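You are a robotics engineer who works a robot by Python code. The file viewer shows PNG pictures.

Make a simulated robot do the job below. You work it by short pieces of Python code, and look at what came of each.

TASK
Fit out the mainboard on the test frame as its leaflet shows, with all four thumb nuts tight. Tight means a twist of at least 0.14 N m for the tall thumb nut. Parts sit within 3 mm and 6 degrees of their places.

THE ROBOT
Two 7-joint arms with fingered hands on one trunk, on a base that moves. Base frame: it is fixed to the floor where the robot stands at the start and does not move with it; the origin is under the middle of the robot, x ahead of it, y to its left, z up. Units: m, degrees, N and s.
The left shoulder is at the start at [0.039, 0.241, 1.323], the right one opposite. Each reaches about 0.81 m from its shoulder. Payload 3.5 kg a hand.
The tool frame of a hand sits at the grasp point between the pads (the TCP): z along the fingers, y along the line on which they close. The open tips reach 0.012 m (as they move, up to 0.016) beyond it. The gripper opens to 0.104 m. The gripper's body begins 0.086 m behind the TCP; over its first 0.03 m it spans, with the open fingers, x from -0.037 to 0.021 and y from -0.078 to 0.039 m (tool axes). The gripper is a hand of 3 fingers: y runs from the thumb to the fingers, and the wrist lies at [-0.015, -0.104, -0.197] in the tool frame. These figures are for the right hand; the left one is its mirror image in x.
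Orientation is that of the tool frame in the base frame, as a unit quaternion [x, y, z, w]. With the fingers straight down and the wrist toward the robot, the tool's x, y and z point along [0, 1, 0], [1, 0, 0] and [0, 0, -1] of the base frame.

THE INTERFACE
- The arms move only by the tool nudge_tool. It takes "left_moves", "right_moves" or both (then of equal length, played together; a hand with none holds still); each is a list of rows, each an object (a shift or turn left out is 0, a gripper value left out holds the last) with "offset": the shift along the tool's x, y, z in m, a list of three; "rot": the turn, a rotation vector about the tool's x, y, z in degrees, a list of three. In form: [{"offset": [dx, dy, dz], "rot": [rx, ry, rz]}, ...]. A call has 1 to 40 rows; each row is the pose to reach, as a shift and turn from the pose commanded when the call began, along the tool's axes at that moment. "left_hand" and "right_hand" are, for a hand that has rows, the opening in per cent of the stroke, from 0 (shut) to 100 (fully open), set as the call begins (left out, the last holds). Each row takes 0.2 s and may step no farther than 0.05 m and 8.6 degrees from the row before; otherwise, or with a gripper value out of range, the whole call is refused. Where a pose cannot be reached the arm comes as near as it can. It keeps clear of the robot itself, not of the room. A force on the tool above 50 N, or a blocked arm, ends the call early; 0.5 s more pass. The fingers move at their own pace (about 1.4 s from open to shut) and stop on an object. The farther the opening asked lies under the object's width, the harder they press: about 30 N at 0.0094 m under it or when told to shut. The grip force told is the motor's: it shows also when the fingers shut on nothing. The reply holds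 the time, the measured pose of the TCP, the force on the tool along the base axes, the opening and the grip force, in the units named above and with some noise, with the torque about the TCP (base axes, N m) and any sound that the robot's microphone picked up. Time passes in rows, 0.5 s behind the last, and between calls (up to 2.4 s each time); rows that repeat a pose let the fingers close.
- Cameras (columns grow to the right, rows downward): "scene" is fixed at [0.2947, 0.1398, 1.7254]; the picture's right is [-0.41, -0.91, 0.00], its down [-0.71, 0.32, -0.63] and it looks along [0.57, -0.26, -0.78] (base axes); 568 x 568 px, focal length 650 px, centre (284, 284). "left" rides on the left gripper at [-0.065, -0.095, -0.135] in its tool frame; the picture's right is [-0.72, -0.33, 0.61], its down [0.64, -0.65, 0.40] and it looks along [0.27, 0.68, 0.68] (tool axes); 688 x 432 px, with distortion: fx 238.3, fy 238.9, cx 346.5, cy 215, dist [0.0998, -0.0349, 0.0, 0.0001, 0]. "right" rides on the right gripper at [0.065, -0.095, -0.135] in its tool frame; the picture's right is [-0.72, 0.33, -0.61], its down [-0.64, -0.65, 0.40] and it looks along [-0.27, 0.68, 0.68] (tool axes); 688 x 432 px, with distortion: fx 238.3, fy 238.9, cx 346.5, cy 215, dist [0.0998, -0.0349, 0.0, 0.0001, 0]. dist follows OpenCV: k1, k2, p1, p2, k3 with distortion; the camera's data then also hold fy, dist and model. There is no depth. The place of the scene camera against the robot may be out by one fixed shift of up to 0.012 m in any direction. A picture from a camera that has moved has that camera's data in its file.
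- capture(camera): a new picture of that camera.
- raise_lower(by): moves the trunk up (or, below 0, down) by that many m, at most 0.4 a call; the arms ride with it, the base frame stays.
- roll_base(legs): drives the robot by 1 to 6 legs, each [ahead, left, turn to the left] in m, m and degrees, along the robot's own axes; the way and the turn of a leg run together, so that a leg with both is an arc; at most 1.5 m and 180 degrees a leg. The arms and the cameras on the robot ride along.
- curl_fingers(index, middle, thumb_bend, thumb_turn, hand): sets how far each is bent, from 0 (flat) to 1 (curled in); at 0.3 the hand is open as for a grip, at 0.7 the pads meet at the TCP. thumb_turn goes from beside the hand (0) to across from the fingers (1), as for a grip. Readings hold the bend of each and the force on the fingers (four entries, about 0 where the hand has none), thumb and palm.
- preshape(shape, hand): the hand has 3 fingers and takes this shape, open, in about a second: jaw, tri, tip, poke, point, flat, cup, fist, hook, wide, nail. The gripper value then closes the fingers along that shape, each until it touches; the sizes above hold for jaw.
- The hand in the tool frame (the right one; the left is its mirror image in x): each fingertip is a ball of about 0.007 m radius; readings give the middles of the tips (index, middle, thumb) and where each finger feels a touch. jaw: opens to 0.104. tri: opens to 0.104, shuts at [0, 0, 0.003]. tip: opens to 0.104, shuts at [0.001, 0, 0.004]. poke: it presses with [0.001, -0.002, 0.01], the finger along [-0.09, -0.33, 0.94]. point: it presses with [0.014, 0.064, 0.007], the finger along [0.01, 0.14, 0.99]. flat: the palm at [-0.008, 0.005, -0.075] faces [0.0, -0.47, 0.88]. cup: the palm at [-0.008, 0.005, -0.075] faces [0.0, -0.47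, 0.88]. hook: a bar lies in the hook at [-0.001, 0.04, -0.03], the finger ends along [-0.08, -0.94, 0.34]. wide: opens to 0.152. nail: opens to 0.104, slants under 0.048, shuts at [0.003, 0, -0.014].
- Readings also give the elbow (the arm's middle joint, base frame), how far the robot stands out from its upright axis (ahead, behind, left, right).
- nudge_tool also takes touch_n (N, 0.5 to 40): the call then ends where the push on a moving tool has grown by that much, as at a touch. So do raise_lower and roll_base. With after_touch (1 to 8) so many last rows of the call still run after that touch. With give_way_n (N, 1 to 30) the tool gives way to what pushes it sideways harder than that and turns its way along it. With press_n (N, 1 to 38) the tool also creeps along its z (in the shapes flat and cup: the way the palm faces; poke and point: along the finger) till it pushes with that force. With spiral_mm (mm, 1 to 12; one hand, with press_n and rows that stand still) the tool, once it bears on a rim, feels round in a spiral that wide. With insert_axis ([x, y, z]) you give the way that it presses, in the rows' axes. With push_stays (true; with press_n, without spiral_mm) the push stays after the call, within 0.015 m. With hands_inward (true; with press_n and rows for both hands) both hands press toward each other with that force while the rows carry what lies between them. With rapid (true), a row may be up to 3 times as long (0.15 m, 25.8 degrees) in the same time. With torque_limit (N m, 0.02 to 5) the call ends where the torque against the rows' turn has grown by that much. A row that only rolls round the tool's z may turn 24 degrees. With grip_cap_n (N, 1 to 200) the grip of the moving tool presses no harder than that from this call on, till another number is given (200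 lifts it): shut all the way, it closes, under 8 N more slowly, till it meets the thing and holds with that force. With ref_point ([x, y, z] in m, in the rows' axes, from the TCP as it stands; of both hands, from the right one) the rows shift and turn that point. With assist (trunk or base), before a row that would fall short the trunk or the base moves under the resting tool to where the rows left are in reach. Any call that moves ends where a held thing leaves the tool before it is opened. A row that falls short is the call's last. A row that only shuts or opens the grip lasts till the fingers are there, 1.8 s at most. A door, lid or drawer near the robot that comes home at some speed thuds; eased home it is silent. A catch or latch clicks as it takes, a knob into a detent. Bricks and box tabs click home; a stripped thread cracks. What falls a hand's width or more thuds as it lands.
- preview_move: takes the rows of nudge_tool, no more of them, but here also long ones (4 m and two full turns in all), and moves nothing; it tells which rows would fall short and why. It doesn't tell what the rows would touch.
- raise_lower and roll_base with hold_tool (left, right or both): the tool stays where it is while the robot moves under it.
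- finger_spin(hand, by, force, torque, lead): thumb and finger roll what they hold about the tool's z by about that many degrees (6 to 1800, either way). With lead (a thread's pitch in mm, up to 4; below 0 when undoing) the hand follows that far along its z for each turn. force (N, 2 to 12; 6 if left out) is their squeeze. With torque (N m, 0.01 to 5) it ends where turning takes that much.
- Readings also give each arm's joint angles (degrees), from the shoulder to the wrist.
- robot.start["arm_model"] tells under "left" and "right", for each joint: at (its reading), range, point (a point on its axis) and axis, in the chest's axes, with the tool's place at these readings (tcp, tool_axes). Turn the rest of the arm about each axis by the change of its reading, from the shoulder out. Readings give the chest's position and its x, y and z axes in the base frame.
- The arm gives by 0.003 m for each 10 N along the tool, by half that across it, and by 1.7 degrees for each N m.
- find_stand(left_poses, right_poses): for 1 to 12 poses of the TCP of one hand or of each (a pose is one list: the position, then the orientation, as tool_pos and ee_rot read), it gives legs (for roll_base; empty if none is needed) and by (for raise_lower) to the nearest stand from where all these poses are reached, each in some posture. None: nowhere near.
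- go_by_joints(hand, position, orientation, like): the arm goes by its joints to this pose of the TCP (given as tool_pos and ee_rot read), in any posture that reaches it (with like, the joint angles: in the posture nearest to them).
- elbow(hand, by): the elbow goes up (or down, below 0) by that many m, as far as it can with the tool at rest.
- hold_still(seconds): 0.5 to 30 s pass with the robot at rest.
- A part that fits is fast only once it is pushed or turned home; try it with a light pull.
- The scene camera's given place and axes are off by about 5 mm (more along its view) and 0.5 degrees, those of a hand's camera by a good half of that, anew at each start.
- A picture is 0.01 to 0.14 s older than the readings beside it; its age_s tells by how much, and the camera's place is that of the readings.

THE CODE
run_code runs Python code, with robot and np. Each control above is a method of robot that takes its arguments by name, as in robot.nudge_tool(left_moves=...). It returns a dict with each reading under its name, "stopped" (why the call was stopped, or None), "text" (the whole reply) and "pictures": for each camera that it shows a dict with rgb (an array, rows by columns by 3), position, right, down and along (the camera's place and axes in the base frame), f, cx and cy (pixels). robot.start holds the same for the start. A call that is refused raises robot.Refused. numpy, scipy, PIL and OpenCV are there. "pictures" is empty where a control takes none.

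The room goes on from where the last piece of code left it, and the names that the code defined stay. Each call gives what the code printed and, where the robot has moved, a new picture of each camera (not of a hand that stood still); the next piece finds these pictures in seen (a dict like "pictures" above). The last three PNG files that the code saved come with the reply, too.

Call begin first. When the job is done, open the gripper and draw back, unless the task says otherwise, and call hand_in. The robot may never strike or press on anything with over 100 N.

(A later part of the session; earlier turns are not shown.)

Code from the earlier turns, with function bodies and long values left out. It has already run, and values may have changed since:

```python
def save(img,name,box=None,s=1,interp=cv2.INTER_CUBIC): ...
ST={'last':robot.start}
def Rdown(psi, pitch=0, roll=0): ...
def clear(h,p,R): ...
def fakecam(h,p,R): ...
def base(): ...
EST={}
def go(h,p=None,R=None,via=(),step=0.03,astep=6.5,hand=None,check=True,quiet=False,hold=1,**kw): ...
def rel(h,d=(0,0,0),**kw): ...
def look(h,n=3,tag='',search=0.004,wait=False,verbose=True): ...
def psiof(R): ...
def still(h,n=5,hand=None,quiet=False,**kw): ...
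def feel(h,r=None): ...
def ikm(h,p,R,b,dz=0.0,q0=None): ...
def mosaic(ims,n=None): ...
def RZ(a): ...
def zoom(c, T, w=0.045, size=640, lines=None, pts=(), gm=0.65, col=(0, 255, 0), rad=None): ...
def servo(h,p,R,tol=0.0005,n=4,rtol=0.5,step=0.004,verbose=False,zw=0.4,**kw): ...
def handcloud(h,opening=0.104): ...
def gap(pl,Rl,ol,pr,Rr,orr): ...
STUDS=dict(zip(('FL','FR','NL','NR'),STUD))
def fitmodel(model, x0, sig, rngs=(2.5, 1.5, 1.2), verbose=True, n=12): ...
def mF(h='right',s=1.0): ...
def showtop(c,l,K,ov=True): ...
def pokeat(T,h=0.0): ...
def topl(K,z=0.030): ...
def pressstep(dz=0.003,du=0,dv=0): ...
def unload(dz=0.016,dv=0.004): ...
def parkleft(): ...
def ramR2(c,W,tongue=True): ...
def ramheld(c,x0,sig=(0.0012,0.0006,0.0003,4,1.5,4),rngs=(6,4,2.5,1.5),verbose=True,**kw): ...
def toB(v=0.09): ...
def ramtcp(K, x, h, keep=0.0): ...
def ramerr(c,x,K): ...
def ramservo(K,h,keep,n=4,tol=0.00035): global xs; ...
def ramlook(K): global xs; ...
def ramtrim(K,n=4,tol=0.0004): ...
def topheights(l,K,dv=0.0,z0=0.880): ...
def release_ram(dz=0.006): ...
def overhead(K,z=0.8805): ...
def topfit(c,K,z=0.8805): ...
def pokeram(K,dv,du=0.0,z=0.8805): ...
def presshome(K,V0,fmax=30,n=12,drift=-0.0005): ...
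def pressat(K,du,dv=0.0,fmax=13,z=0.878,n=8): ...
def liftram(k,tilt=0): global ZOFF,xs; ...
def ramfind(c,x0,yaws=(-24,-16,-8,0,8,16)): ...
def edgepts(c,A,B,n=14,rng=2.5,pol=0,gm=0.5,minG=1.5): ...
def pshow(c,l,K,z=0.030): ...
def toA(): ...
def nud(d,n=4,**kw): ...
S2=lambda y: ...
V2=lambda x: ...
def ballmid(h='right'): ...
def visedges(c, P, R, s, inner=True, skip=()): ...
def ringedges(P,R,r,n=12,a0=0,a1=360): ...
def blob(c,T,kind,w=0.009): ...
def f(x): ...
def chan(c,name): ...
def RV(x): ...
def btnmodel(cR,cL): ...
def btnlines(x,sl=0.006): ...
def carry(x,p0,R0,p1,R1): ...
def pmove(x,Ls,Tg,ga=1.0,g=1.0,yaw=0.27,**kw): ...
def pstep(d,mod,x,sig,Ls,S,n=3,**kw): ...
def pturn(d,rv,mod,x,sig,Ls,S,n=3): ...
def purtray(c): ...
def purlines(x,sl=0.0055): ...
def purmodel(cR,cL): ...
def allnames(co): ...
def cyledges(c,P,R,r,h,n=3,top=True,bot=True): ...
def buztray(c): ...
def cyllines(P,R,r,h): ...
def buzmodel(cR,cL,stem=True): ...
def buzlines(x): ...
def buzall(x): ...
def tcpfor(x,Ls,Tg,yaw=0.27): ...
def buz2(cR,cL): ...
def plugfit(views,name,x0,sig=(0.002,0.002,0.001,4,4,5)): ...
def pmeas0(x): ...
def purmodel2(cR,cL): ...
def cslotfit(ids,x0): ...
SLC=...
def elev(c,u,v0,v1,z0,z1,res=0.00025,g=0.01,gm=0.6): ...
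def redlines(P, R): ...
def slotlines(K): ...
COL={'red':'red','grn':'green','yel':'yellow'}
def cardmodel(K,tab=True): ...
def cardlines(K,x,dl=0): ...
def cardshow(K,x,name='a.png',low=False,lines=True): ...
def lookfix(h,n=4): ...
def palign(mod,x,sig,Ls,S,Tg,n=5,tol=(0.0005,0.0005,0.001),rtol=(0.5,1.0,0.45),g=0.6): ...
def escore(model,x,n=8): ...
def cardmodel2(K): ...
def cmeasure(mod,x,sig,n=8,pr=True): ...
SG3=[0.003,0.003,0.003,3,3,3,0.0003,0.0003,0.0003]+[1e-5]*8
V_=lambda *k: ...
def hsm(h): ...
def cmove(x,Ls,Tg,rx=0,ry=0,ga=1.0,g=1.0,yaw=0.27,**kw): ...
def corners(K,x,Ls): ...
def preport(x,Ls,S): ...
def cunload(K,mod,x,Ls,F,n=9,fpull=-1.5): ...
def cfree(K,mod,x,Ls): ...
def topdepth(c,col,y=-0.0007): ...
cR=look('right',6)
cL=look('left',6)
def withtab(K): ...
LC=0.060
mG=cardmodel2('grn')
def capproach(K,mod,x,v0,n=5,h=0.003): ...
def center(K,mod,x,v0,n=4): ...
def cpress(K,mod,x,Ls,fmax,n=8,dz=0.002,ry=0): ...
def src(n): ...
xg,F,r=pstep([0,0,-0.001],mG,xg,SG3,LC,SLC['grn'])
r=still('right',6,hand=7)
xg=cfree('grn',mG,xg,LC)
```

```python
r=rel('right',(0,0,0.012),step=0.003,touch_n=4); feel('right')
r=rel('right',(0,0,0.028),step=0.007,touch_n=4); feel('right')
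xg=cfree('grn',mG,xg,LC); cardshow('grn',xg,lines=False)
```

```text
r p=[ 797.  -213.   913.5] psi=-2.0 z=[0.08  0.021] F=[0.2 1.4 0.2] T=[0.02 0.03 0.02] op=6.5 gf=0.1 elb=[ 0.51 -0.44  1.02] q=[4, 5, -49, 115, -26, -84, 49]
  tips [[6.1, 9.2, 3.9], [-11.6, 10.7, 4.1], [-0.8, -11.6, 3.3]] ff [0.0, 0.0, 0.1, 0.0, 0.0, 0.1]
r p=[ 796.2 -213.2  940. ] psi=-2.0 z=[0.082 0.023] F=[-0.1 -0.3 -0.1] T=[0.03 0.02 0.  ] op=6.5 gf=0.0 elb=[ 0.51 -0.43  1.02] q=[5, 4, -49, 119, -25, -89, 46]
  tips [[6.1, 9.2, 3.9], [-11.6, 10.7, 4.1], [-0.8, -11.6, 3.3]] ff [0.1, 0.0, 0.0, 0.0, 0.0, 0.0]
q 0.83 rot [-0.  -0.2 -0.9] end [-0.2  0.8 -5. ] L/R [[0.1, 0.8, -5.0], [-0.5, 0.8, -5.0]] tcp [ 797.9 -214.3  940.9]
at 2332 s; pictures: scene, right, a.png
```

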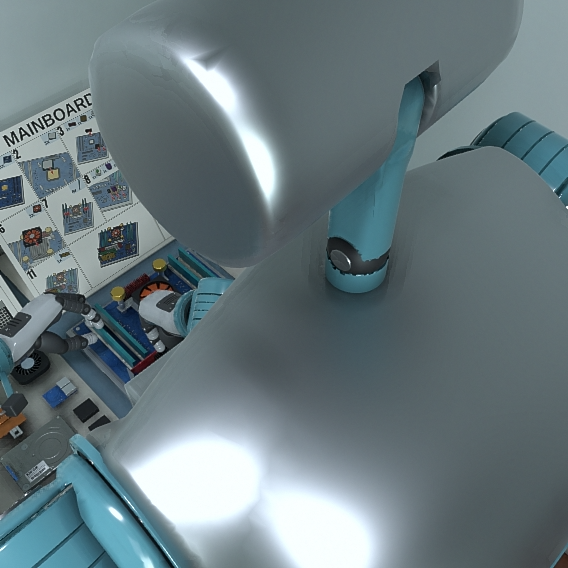

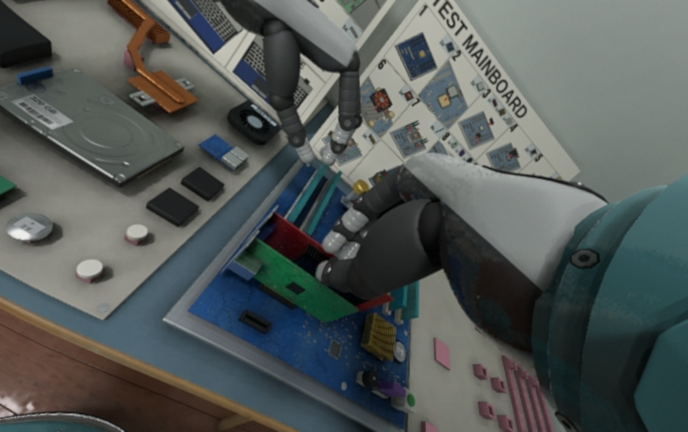

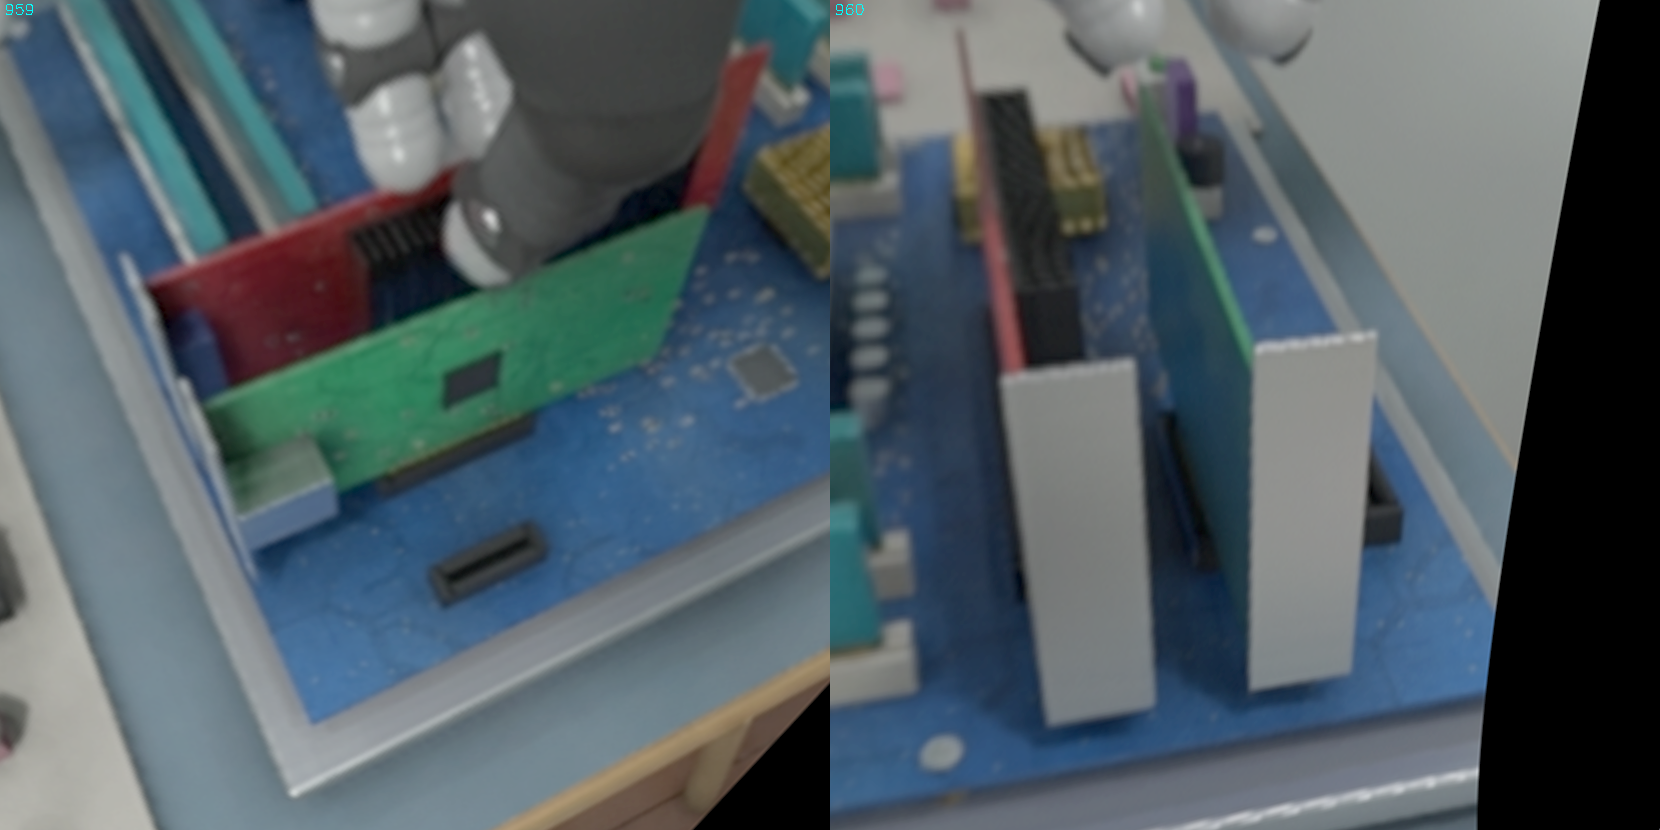

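```python
RG=Rdown(0.27,4,0)
r=go('right',(0.86,-0.62,0.965),RG,via=[((0.79,-0.23,0.965),RG),((0.76,-0.45,0.965),RG)],step=0.025,hand=13)
c=look('right')
r=go('right',(0.9755,-0.648,0.93),RG,via=[((0.96,-0.645,0.96),RG)],step=0.015)
c=look('right'); cY1=c
print(clear('right',np.array([0.9755,-0.648,0.8815]),RG))
save(zoom(c,(0.975,-0.65,0.865),w=0.08,size=900),'a.png')
save(elev(c,0.9742,-0.72,-0.58,0.815,0.905,res=0.00015),'b.png')
```

```text
r p=[ 861.7 -618.2  964.4] psi=0.5 z=[ 0.064 -0.003] F=[ 0.4 -0.8 -0.1] T=[0.03 0.01 0.02] op=12.8 gf=0.0 elb=[ 0.48 -0.7   1.19] q=[-11, 65, 0, 111, 44, -47, 26]
locate 961 r [2, 42] inl 42 med 0.09 dTCP mm [-1.63  0.3  -1.68] drot [0.   0.05 0.01]
  vis p [ 862.01 -617.83  965.05] est err [-0.71 -0.86 -0.52] psi 0.45 [0.0655 0.0007]
r p=[ 975.3 -647.9  930.4] psi=0.5 z=[ 0.066 -0.002] F=[-0.5 -0.   0.4] T=[ 0.01 -0.03  0.04] op=12.8 gf=0.1 elb=[ 0.58 -0.65  1.15] q=[24, 50, -20, 77, 50, -47, 2]
locate 962 r [0, 22] inl 22 med 0.12 dTCP mm [-1.59 -0.08 -1.15] drot [ 0.07 -0.02  0.02]
  vis p [ 974.28 -649.21  930.08] est err [1.18 1.24 0.01] psi 0.47 [0.0675 0.0003]
{'leaf': 0.228, 'wall': 0.158, 'low': 0.865}
at 2340 s; pictures: scene, right, a.png, b.png
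```

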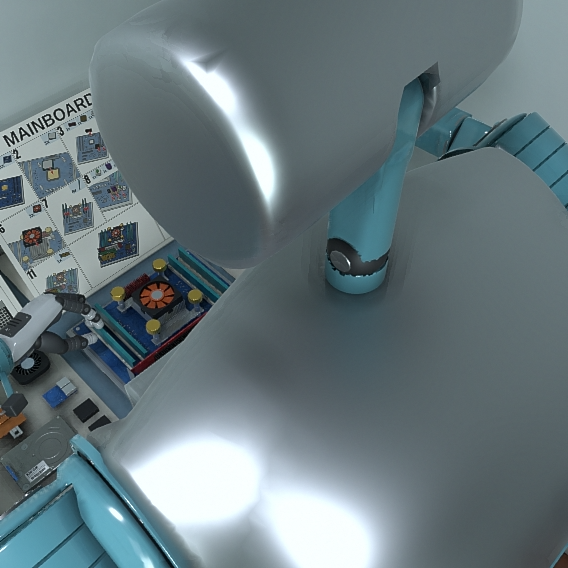

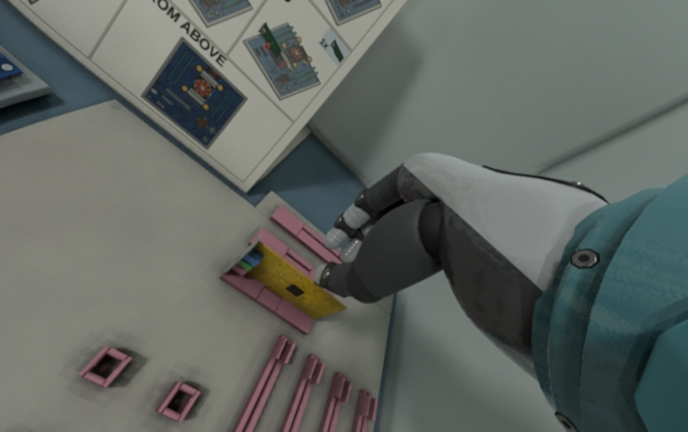

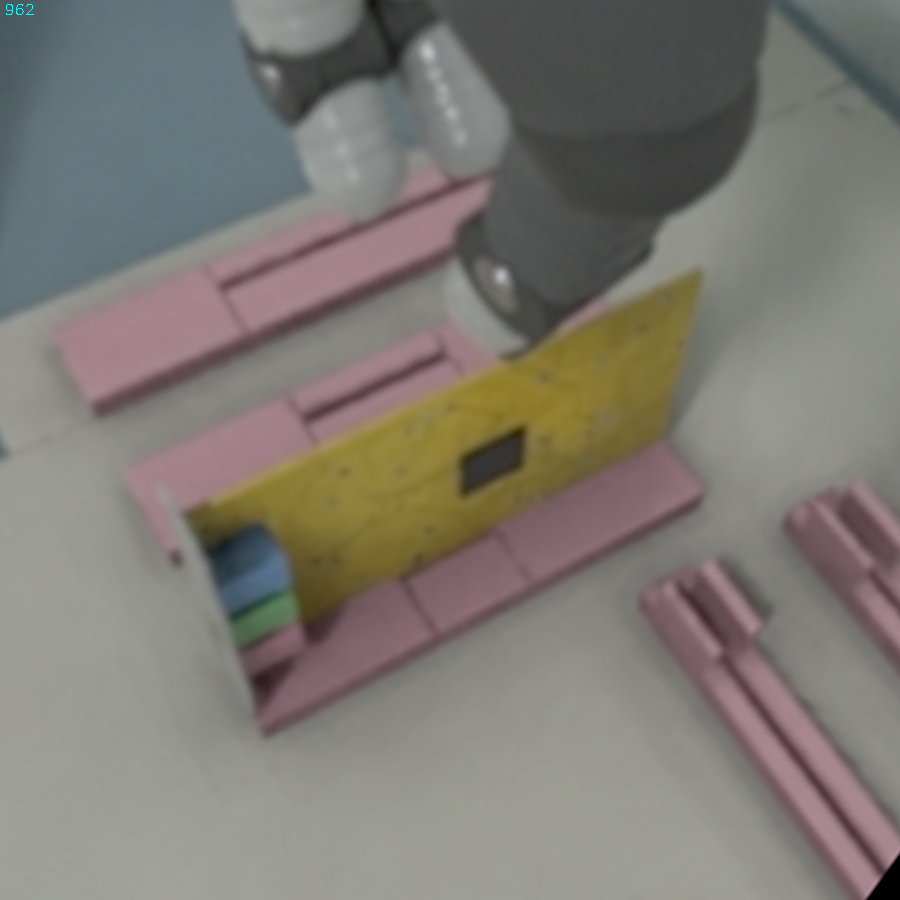

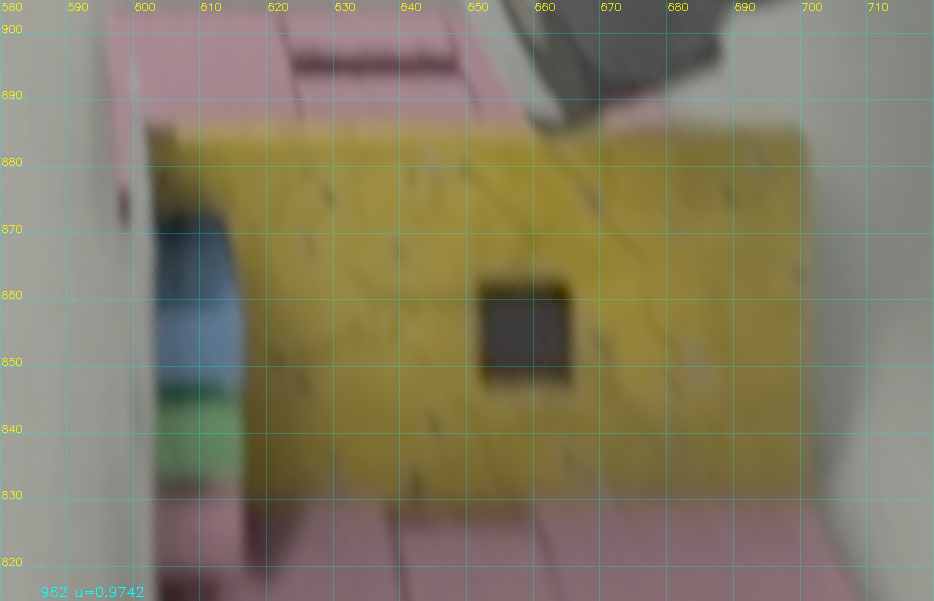

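```python
pL,RL,_=EST['left']; print(np.round(pL,4),psiof(RL))
cl=handcloud('left',0.006)
def boxd(Q,lo,hi): 
    return np.linalg.norm(np.maximum(0,np.maximum(np.array(lo)-Q,Q-np.array(hi))),axis=1)
def obst(p,R,cl):
    Q=R.apply(cl[:,:3])+p; o={}
    o['red']=(boxd(Q,(0.812,-0.312,0.84),(0.833,-0.158,0.913))-cl[:,3]).min()
    o['grn']=(boxd(Q,(0.781,-0.272,0.84),(0.800,-0.158,0.913))-cl[:,3]).min()
    o['nuts']=min((np.linalg.norm(np.c_[np.maximum(0,np.linalg.norm(Q[:,:2]-s[:2],axis=1)-0.0128),np.maximum(0,Q[:,2]-0.8964)],axis=1)-cl[:,3]).min() for s in STUDS.values())
    o['low']=(Q[:,2]-cl[:,3]).min()
    return {k:round(float(v),4) for k,v in o.items()}
print(obst(pL,RL,cl))
for d in ([-0.03,0.006,0],[-0.03,0.006,0.005],[-0.028,0.006,0.0]):
    p2=pL+d; print(d,obst(p2,RL,cl),'gap',round(gap(p2,RL,0.006,np.array([0.768,-0.2075,0.902]),RG,0.016),4),'cam',np.round(fakecam('left',p2,RL)['position'],3))
print(gap(pL,RL,0.006,np.array([0.798,-0.2135,0.902]),RG,0.016))
```

```text
[ 0.9114 -0.1602  0.9226] -59.41618326281969
{'red': 0.0638, 'grn': 0.0968, 'nuts': 0.0607, 'low': 0.9051}
[-0.03, 0.006, 0] {'red': 0.0347, 'grn': 0.0673, 'nuts': 0.058, 'low': 0.9051} gap 0.0672 cam [ 0.8   -0.024  0.998]
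[-0.03, 0.006, 0.005] {'red': 0.0352, 'grn': 0.0676, 'nuts': 0.0604, 'low': 0.9101} gap 0.0666 cam [ 0.8   -0.024  1.003]
[-0.028, 0.006, 0.0] {'red': 0.0367, 'grn': 0.0693, 'nuts': 0.0582, 'low': 0.9051} gap 0.069 cam [ 0.802 -0.024  0.998]
0.06723415863838138
at 2340 s; pictures: none, as the robot has not moved
```

```python
r=go('left',pL+[-0.03,0.006,0.0],RL,step=0.008,touch_n=5)
cl_=look('left',5); cl_=look('left',5)
save(mosaic([zoom(cl_,SLC['yel']+[0,0.0,0.0],w=0.03,size=830,lines=slotlines('yel')),zoom(cl_,SLC['yel']+[0.02,0.03,0.03],w=0.08,size=830)],2),'a.png')
```

```text
l p=[ 881.5 -152.9  926.1] psi=-59.2 z=[-0.127 -0.627] F=[-0.3 -0.2  0.1] T=[-0.   -0.01  0.  ] op=6.8 gf=0.1 elb=[0.61 0.14 1.07] q=[24, 19, -30, 73, 99, -59, -62]
locate 963 l [7, 2] inl 9 med 0.13 dTCP mm [-0.53  0.78 -1.25] drot [-0.02 -0.   -0.1 ]
  vis p [ 881.31 -153.82  922.44] est err [ 0.14 -0.31  0.48] psi -59.38 [-0.1301 -0.6254]
locate 964 l [8, 2] inl 10 med 0.14 dTCP mm [-0.51  0.62 -1.36] drot [ 0.03 -0.03 -0.08]
  vis p [ 881.33 -153.98  922.33] est err [-0.02  0.16  0.11] psi -59.40 [-0.1295 -0.6247]
at 2342 s; pictures: scene, left, a.png
```

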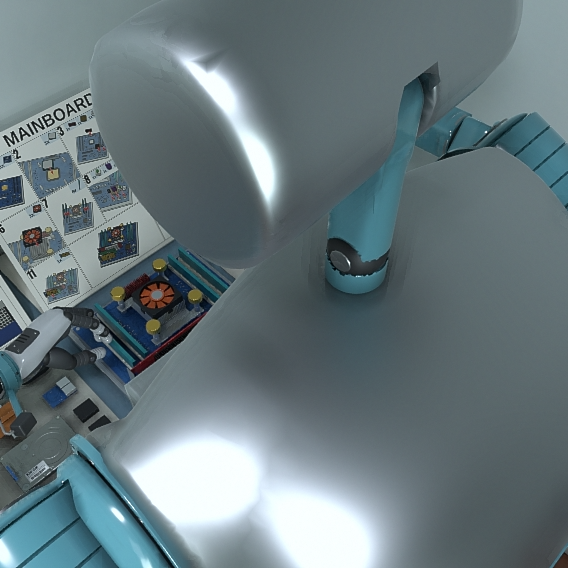

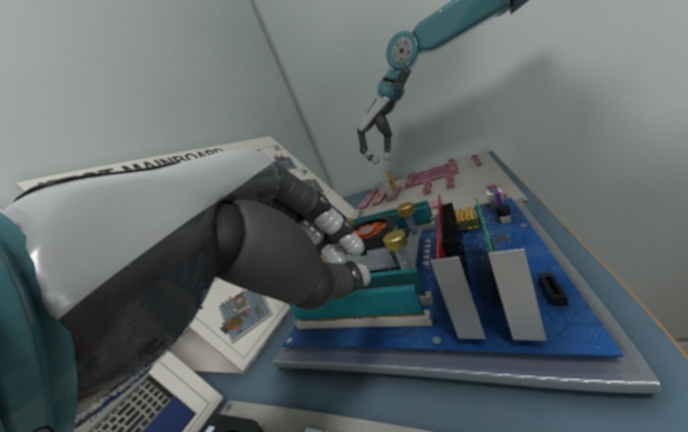

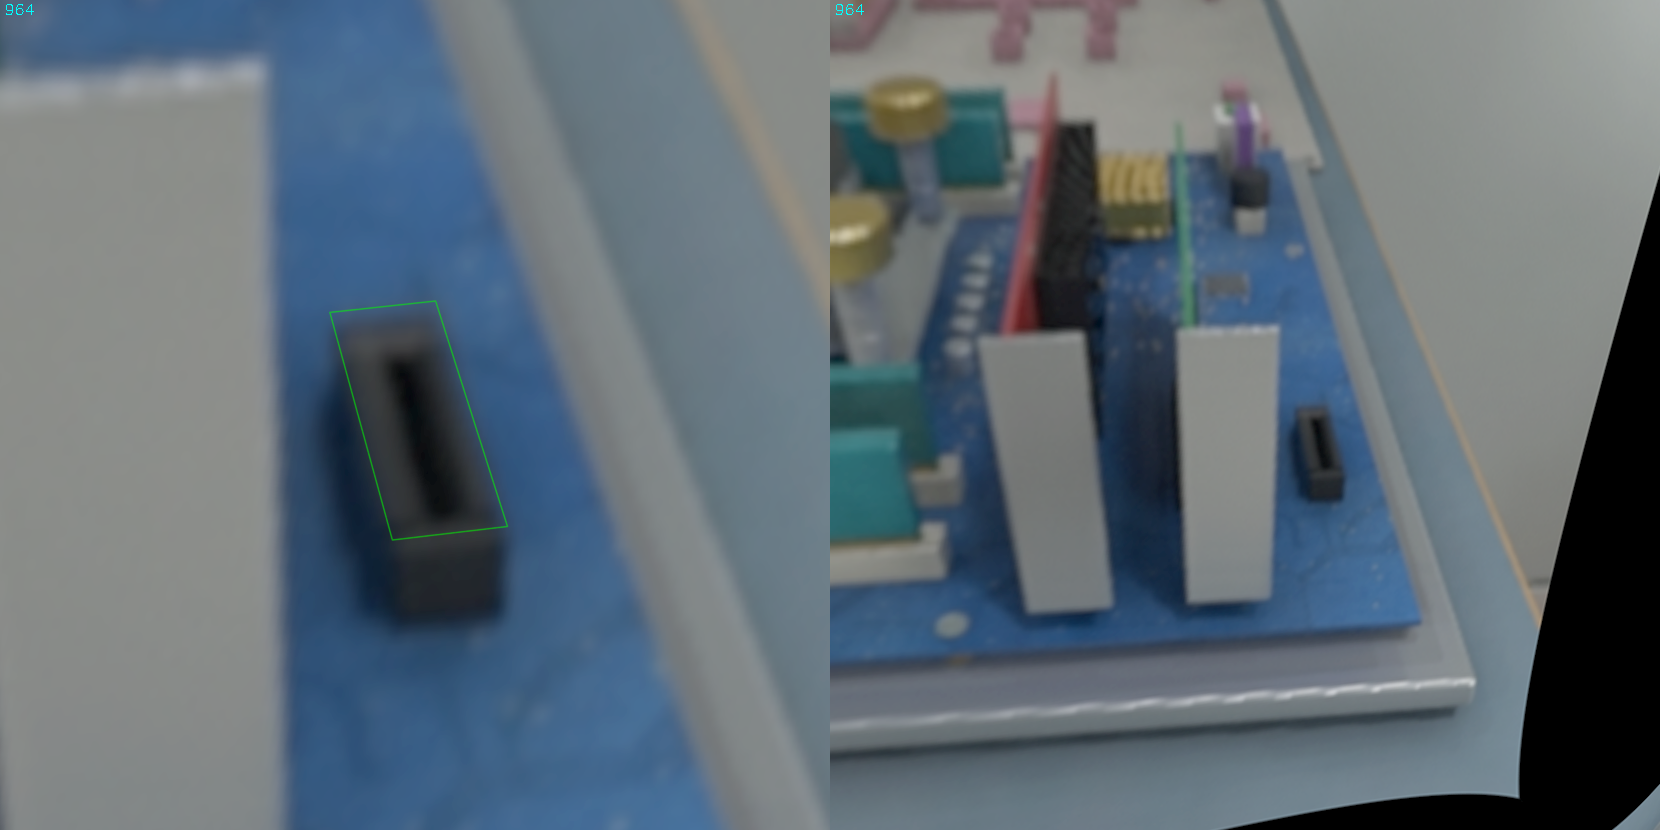

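```python
c=servo('right',(0.9755,-0.6485,0.900),RG,step=0.006,touch_n=4); cY2=c
# fit the card's top edge from two heights
COL.setdefault('yel','yellow'); print(COL)
def mY0(x):
    P=np.array([x[0],-0.65,x[1]]); R=RZ(x[2]); V=lambda *k:P+R.apply(k); E=[]
    for c_ in (cY1,cY2):
        E+= [(c_,V(0.0008,0.044,0),V(0.0008,0.025,0),('yellow',np.array([0,0,-1.]))),(c_,V(0.0008,0.025,0),V(0.0008,0.010,0),('yellow',np.array([0,0,-1.]))),
             (c_,V(0.0008,-0.038,0),V(0.0008,-0.048,0),('yellow',np.array([0,0,-1.])))] if c_ is cY1 else [(c_,V(0.0008,0.044,0),V(0.0008,0.025,0),('yellow',np.array([0,0,-1.]))),(c_,V(0.0008,0.025,0),V(0.0008,0.012,0),('yellow',np.array([0,0,-1.])))]
    return E
y0=fitmodel(mY0,[0.975,0.884,0.27],[0.003,0.0004,2]); print(y0)
save(mosaic([zoom(c,(0.975,-0.65,0.875),w=0.06,size=830),zoom(c,(0.975,-0.65,0.885),w=0.025,size=830,lines=[[(y0[0],-0.60,y0[1]),(y0[0],-0.70,y0[1])]])],2),'a.png')
```

```text
servo 4 p [ 975.05 -648.19  900.17] err [-0.45  0.31  0.17] rot [ 0.05 -0.29 -0.  ] F [0.4 0.1 0.4]
{'red': 'red', 'grn': 'green', 'yel': 'yellow'}
edges (n,med,mad): [(12, 0.04, 0.06), (12, 0.04, 0.0), (12, 0.07, 0.12), (12, 0.09, 0.06), (12, -0.21, 0.0)]
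[0.9748 0.8843 0.1401]
at 2345 s; pictures: scene, right, a.png
```

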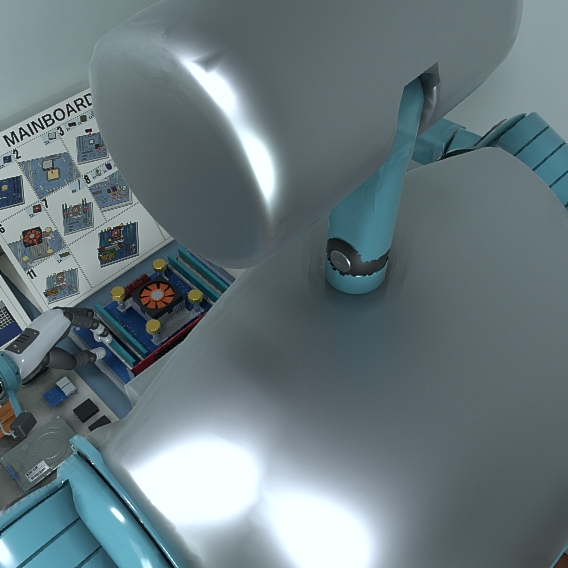

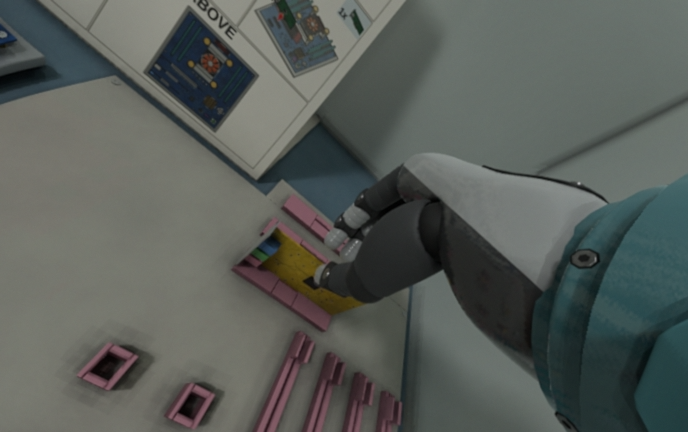

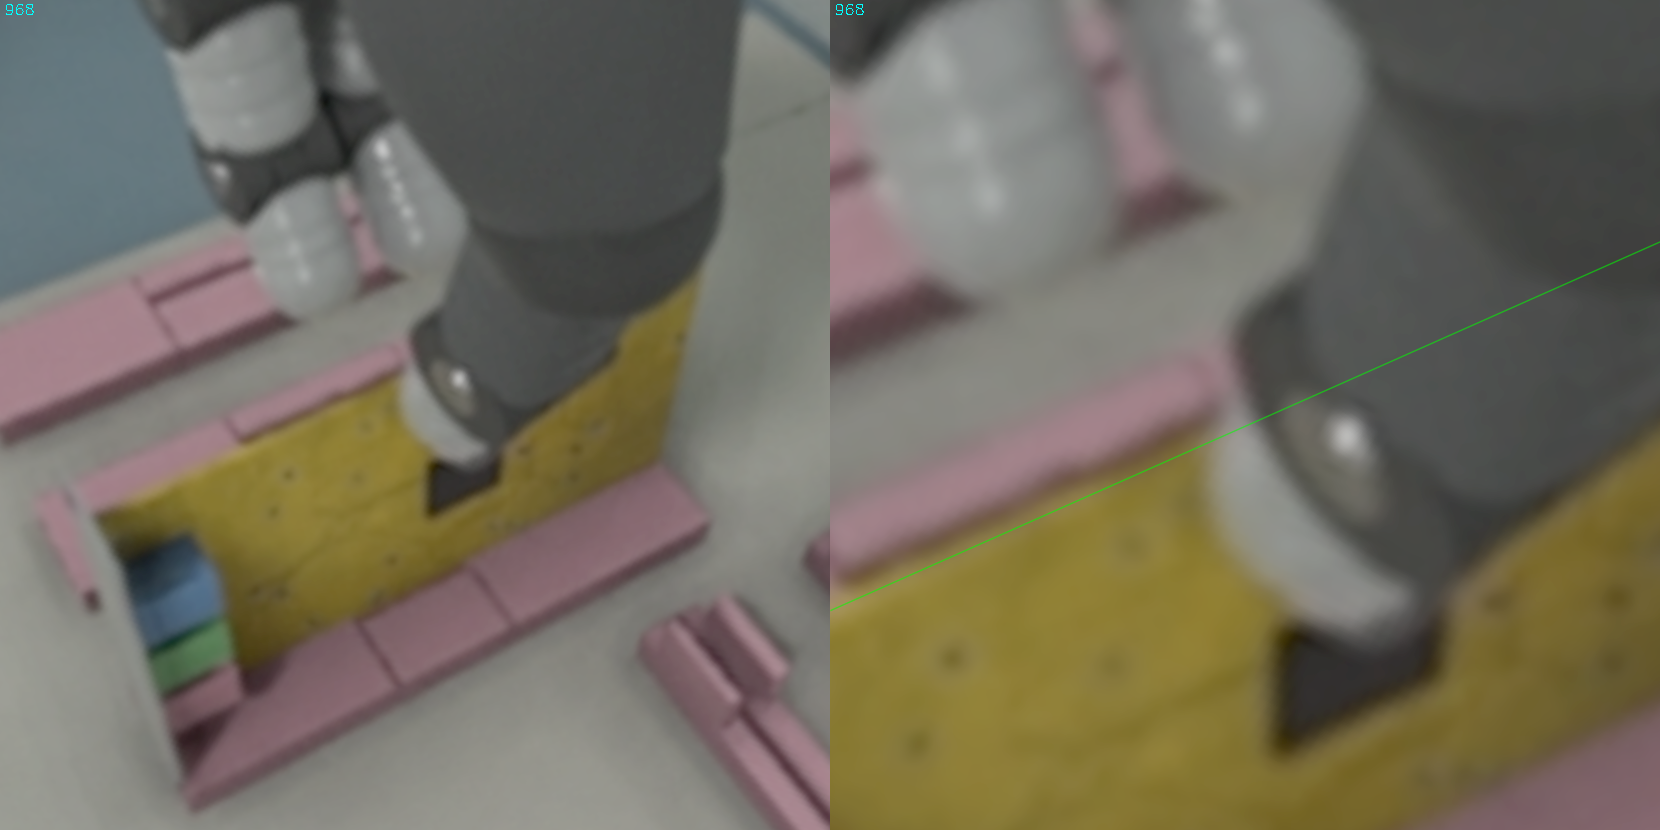

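```python
c=servo('right',(0.9755,-0.648,0.8818),RG,step=0.004,touch_n=4); feel('right')
ST['F0']=mF(s=0.7); print(ST['F0'])
r=still('right',8,hand=0,grip_cap_n=10)
r=still('right',6,hand=0,grip_cap_n=21)
c=look('right'); topdepth(c,'yellow')
save(zoom(c,(0.975,-0.65,0.870),w=0.06,size=830),'a.png')
```

```text
servo 2 p [ 975.27 -647.84  881.98] err [-0.23  0.16  0.18] rot [ 0.07 -0.3   0.01] F [ 0.8  0.1 -0.4]
  tips [[6.1, 14.5, 4.3], [-10.6, 14.2, 4.4], [-1.3, -13.7, 2.3]] ff [0.1, 0.0, 0.0, 0.0, 0.0, 0.1]
[-0.0834 -0.1398  0.19  ]
r p=[ 974.5 -647.1  882.4] psi=0.2 z=[ 0.07  -0.001] F=[-0.5 -0.1  0.3] T=[-0.02 -0.02  0.  ] op=0.0 gf=10.4 elb=[ 0.59 -0.64  1.13] q=[24, 45, -21, 69, 50, -40, -1] {'right_touch': [[0.0067, 0.0016, 0.003], [-0.0107, 0.0015, 0.0037], [0.0006, -0.0003, 0.0029]]} meanF=[0.1 0.1 0.2]
  tips [[5.0, 6.0, 4.3], [-10.2, 7.1, 3.4], [-0.6, -5.5, 3.1]] ff [5.1, 4.3, 0.0, 0.0, 9.4, 0.0]
r p=[ 974.7 -647.   882.3] psi=0.1 z=[ 0.073 -0.002] F=[ 0.7 -0.2 -0.4] T=[0.02 0.   0.  ] op=0.0 gf=20.4 elb=[ 0.59 -0.64  1.13] q=[24, 45, -21, 69, 50, -40, -1] {'right_touch': [[0.0076, 0.0014, 0.0031], [-0.012, 0.0011, 0.0046], [-0.0006, 0.0001, 0.0037]]} meanF=[-0.1 -0.2 -0.1]
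  tips [[7.4, 5.1, 3.4], [-11.8, 5.2, 4.3], [-0.3, -4.9, 3.0]] ff [12.4, 7.4, 0.0, 0.1, 19.7, 0.1]
locate 971 r [0, 14] inl 12 med 0.12 dTCP mm [-0.45 -0.04 -0.7 ] drot [0.04 0.04 0.03]
  vis p [ 974.96 -647.82  881.35] est err [ 0.31 -0.03  0.63] psi 0.17 [0.0743 0.0008]
edges (n,med,mad): [(12, -0.13, 0.07), (12, 0.13, 0.06)]
top edge at tool z -3.6 mm, slope 0.037
at 2352 s; pictures: scene, right, a.png
```

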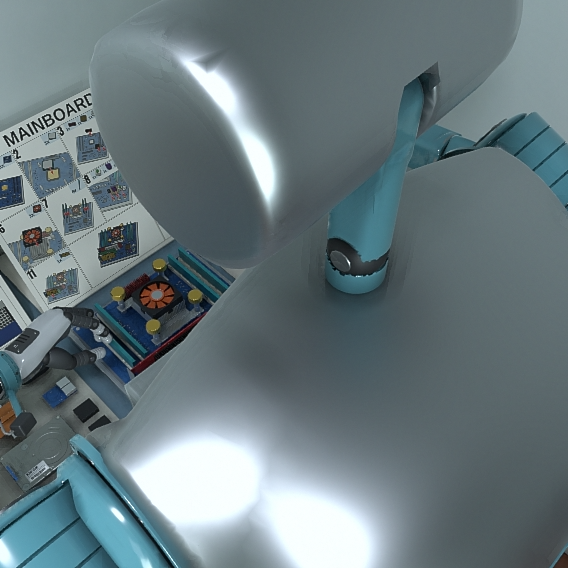

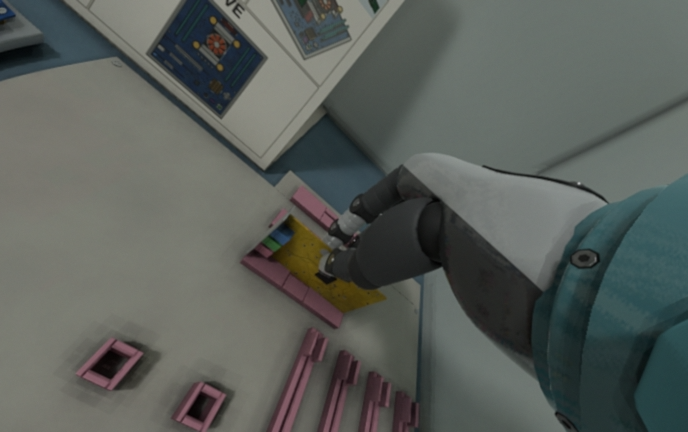

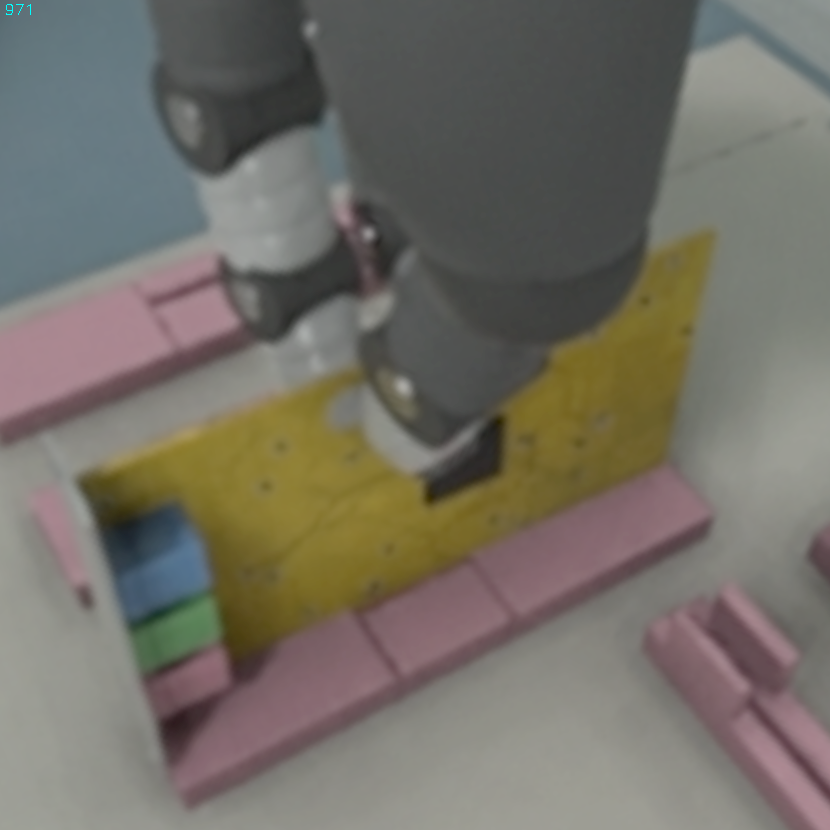

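```python
r=rel('right',(0,0,0.012),step=0.002); feel('right'); print(np.round(mF(s=0.5)-ST['F0'],2))
r=go('right',(0.9755,-0.648,0.935),RG,step=0.008); feel('right')
c=look('right'); topdepth(c,'yellow'); cY3=c
p=EST['right'][0]
save(zoom(c,p+[0,0,-0.02],w=0.07,size=830),'a.png')
save(elev(c,p[0]-0.0008,p[1]-0.065,p[1]+0.065,p[2]-0.07,p[2]+0.015,res=0.00012),'b.png')
```

```text
r p=[ 974.6 -646.9  893.8] psi=0.1 z=[ 0.073 -0.002] F=[-0.4  0.8 -0.8] T=[-0.01  0.01 -0.01] op=0.0 gf=21.2 elb=[ 0.58 -0.64  1.14] q=[23, 46, -21, 71, 50, -42, 0] {'right_touch': [[0.0069, 0.0003, 0.0027], [-0.0099, 0.0015, 0.0048], [0.0006, -0.0016, 0.0023]]}
  tips [[7.1, 4.9, 3.0], [-10.9, 4.6, 4.1], [1.0, -5.2, 3.9]] ff [12.6, 7.3, 0.0, 0.0, 19.8, 0.1]
[-0.21  0.21 -0.76]
r p=[ 976.3 -648.5  937.6] psi=0.3 z=[0.062 0.   ] F=[ 0.   0.1 -1.4] T=[-0.01 -0.04 -0.02] op=0.0 gf=20.9 elb=[ 0.58 -0.65  1.15] q=[25, 50, -19, 77, 50, -48, 3] {'right_touch': [[0.0069, 0.0014, 0.0027], [-0.0092, 0.0014, 0.004], [0.0014, -0.0007, 0.003]]}
  tips [[7.1, 4.9, 3.0], [-10.9, 4.6, 4.1], [1.0, -5.2, 3.9]] ff [12.6, 7.4, 0.0, 0.0, 20.0, 0.0]
locate 972 r [0, 25] inl 24 med 0.07 dTCP mm [-0.93  0.71  1.02] drot [ 0.08 -0.02  0.09]
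  vis p [ 976.38 -648.42  935.36] est err [-0.8   0.37 -0.06] psi 0.20 [0.063  0.0007]
edges (n,med,mad): [(10, -0.08, 0.01), (12, 0.08, 0.07)]
top edge at tool z -3.3 mm, slope 0.041
at 2355 s; pictures: scene, right, a.png, b.png
```

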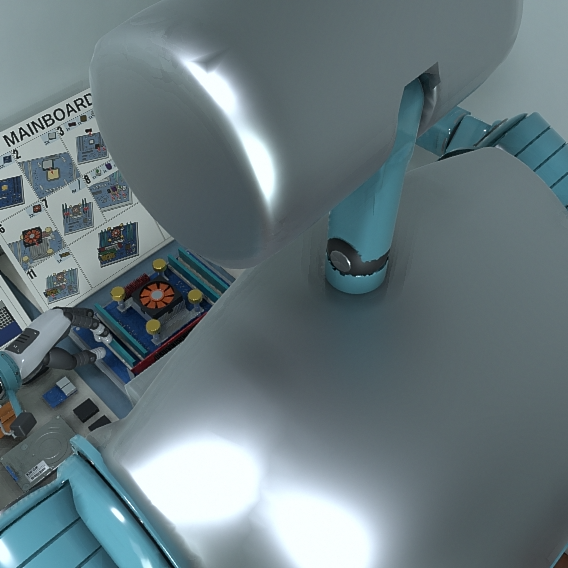

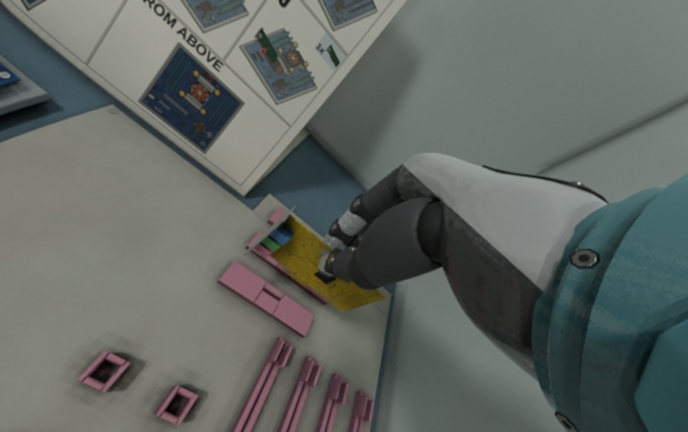

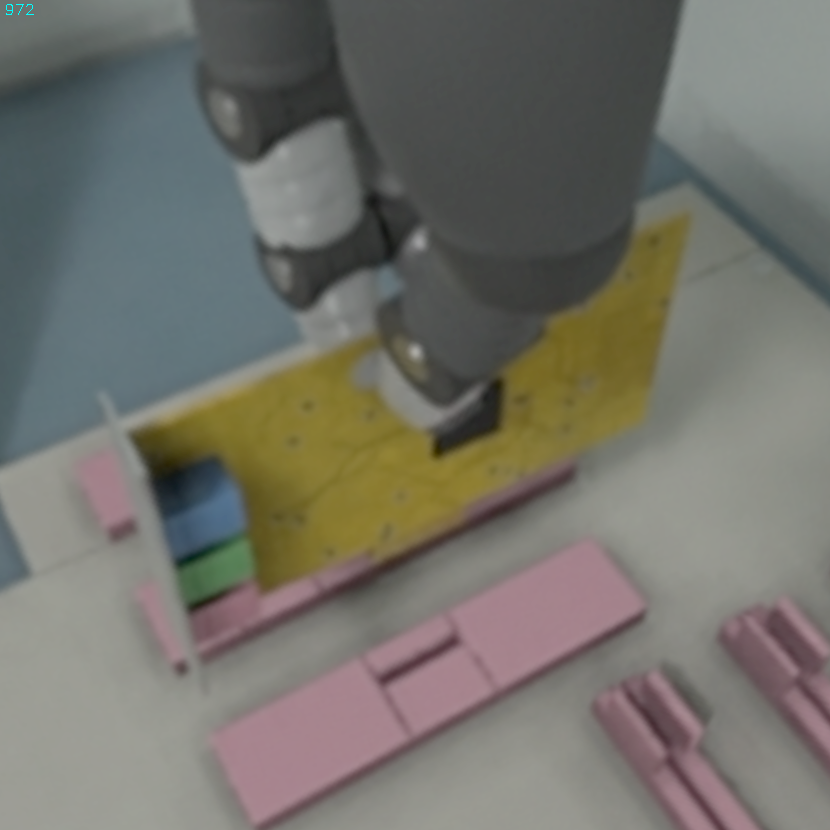

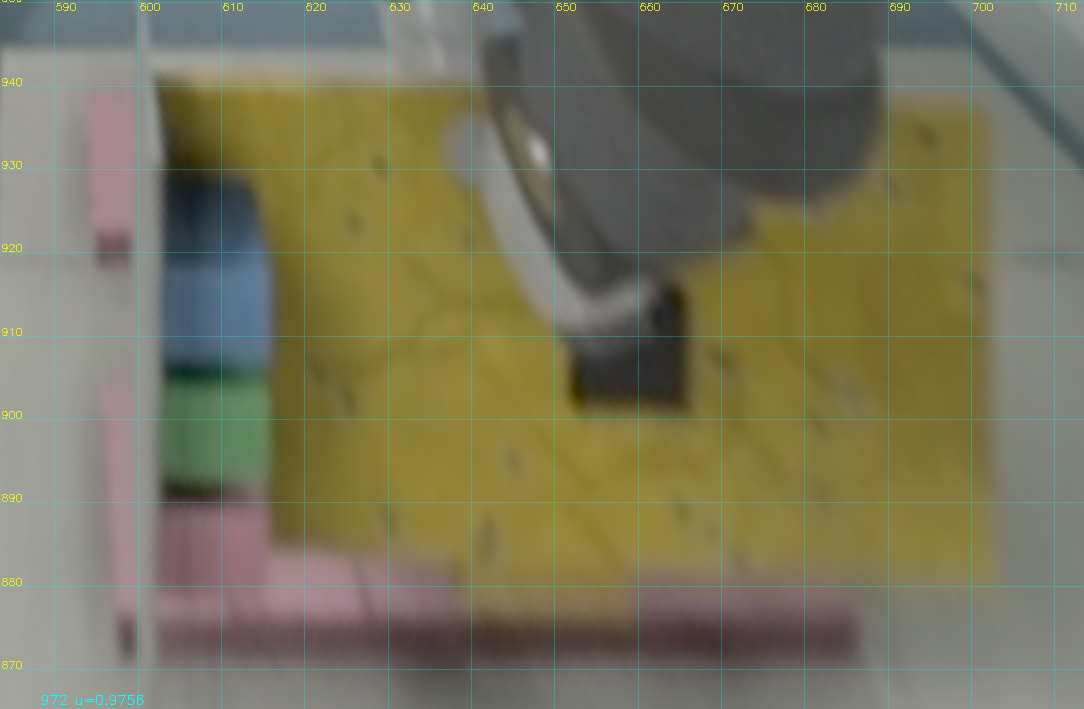

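```python
r=go('right',(0.76,-0.45,0.965),RG,via=[((0.9755,-0.648,0.965),RG),((0.86,-0.62,0.965),RG)],step=0.015); feel('right')
c=look('right'); topdepth(c,'yellow')
r=go('right',(0.765,-0.2075,0.945),RG,via=[((0.76,-0.25,0.965),RG)],step=0.015); feel('right')
cR=look('right',4); topdepth(cR,'yellow'); cL=lookfix('left',4)
p=EST['right'][0]; print(p, ST['last']['right_elbow'] if 'right_elbow' in ST['last'] else '')
save(mosaic([zoom(cR,p+[0,0,-0.035],w=0.075,size=830),zoom(cL,p+[0,0.03,-0.04],w=0.06,size=830)],2),'a.png')
save(elev(cR,p[0]-0.0008,p[1]-0.065,p[1]+0.065,p[2]-0.07,p[2]+0.015,res=0.00012),'b.png')
```

```text
r p=[ 759.4 -449.   965.8] psi=0.2 z=[ 0.074 -0.003] F=[ 0.4 -0.6 -1. ] T=[-0.01 -0.01  0.03] op=0.0 gf=21.1 elb=[ 0.43 -0.64  1.12] q=[-18, 46, -12, 143, 7, -72, 44] {'right_touch': [[0.0067, 0.002, 0.003], [-0.0101, 0.0, 0.0032], [-0.0003, 0.0001, 0.003]]}
  tips [[6.1, 6.5, 3.5], [-9.9, 4.9, 4.2], [1.0, -5.2, 3.9]] ff [13.3, 7.4, 0.1, 0.1, 20.6, 0.1]
locate 973 r [39, 58] inl 95 med 0.12 dTCP mm [-1.55  0.34  0.35] drot [ 0.07 -0.04 -0.13]
  vis p [ 759.52 -450.46  964.89] est err [0.12 1.07 0.56] psi 0.16 [ 0.0759 -0.0012]
edges (n,med,mad): [(4, -0.52, 0.11), (12, 0.11, 0.21)]
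top edge at tool z -4.7 mm, slope 0.055
PREVIEW: right hand would fall short: row 14, 15, 16, 17, 18 (row 14: the arm would meet the robot's body; short by 0.005 m and 0.0 degrees; the last pose is in reach with the trunk moved by 0.05 m; with assist the robot looks for a place from which the rows are in reach)
right fingertips at the last pose, as now bent (base frame): [[0.788, 0.066, 0.941], [0.793, 0.051, 0.94], [0.78, 0.058, 0.94]]
Traceback (most recent call last):
  File "code300", line 3, in <module>
    r=go('right',(0.765,-0.2075,0.945),RG,via=[((0.76,-0.25,0.965),RG)],step=0.015); feel('right')
  File "code27", line 17, in go
    print('PREVIEW:',pv['text']); raise RuntimeError('preview')
                                  ^^^^^^^^^^^^^^^^^^^^^^^^^^^^^
RuntimeError: preview
at 2361 s; pictures: scene, right
```

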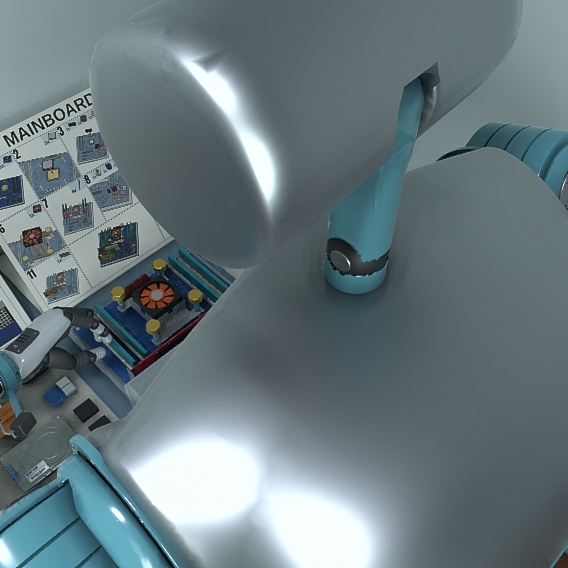

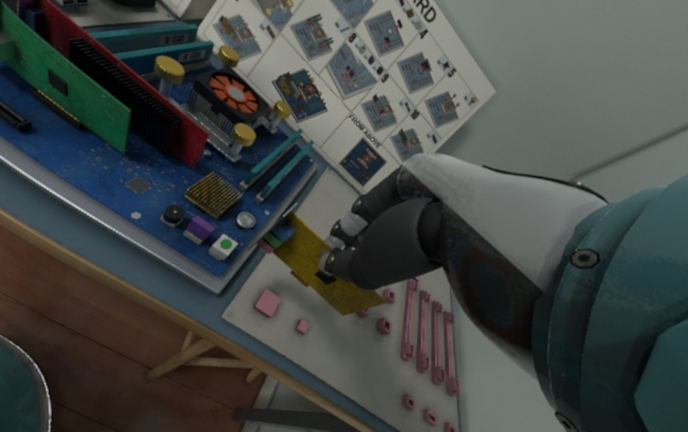

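```python
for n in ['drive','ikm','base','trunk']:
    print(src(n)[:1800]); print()
print(base())
b=base(); dz=ST['last']['chest position'][2]-1.3245
for du,dv in ((0,0),(-0.04,0),(-0.06,0),(-0.05,0.03)):
    bb=np.array(b,float).copy(); bb[0]+=du; bb[1]+=dv
    print(du,dv,ikm('right',np.array([0.768,-0.2075,0.902]),RG,bb,dz,ST['last']['right_joint angles']),ikm('left',EST['left'][0],EST['left'][1],bb,dz,ST['last']['left_joint angles']))
```

```text
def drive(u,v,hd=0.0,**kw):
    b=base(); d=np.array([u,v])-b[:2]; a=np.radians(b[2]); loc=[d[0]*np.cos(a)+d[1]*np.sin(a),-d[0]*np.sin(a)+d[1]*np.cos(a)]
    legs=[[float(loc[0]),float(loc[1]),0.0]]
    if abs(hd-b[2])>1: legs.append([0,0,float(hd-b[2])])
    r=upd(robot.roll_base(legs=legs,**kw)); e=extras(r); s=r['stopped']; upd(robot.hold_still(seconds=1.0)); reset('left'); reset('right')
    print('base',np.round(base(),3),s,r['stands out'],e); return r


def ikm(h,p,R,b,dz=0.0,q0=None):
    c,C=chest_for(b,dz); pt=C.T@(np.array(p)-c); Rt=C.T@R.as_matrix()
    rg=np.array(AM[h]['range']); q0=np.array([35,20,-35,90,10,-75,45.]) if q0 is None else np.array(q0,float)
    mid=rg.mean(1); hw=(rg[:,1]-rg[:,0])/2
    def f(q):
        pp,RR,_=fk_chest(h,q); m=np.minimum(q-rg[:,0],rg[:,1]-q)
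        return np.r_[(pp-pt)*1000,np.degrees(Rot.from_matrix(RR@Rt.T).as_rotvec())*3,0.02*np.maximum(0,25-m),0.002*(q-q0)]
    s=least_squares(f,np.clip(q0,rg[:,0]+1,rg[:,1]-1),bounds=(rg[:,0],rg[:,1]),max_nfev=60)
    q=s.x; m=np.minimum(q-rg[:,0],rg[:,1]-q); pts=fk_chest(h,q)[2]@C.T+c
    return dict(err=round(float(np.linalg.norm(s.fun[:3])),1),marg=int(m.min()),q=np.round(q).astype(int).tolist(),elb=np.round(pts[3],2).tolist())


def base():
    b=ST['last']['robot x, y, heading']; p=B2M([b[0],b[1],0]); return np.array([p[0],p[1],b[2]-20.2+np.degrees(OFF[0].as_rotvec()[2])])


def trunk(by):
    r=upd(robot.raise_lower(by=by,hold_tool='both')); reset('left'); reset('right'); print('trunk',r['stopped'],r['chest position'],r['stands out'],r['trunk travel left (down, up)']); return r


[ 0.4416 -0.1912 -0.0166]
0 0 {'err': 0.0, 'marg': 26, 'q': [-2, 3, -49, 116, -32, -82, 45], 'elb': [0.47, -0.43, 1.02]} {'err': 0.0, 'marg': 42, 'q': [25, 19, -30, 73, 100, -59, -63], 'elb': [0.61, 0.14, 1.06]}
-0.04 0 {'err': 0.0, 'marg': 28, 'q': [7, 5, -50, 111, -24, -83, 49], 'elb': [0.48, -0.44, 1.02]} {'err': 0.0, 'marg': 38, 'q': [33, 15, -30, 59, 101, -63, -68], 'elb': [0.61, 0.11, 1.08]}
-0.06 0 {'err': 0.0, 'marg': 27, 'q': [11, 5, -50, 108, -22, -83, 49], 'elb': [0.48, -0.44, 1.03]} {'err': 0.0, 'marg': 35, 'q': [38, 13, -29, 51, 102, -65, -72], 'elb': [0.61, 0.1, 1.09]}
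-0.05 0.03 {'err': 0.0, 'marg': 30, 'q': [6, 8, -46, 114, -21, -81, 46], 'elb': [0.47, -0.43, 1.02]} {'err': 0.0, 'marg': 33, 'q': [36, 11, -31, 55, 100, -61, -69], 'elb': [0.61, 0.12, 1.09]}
at 2361 s; pictures: none, as the robot has not moved
```

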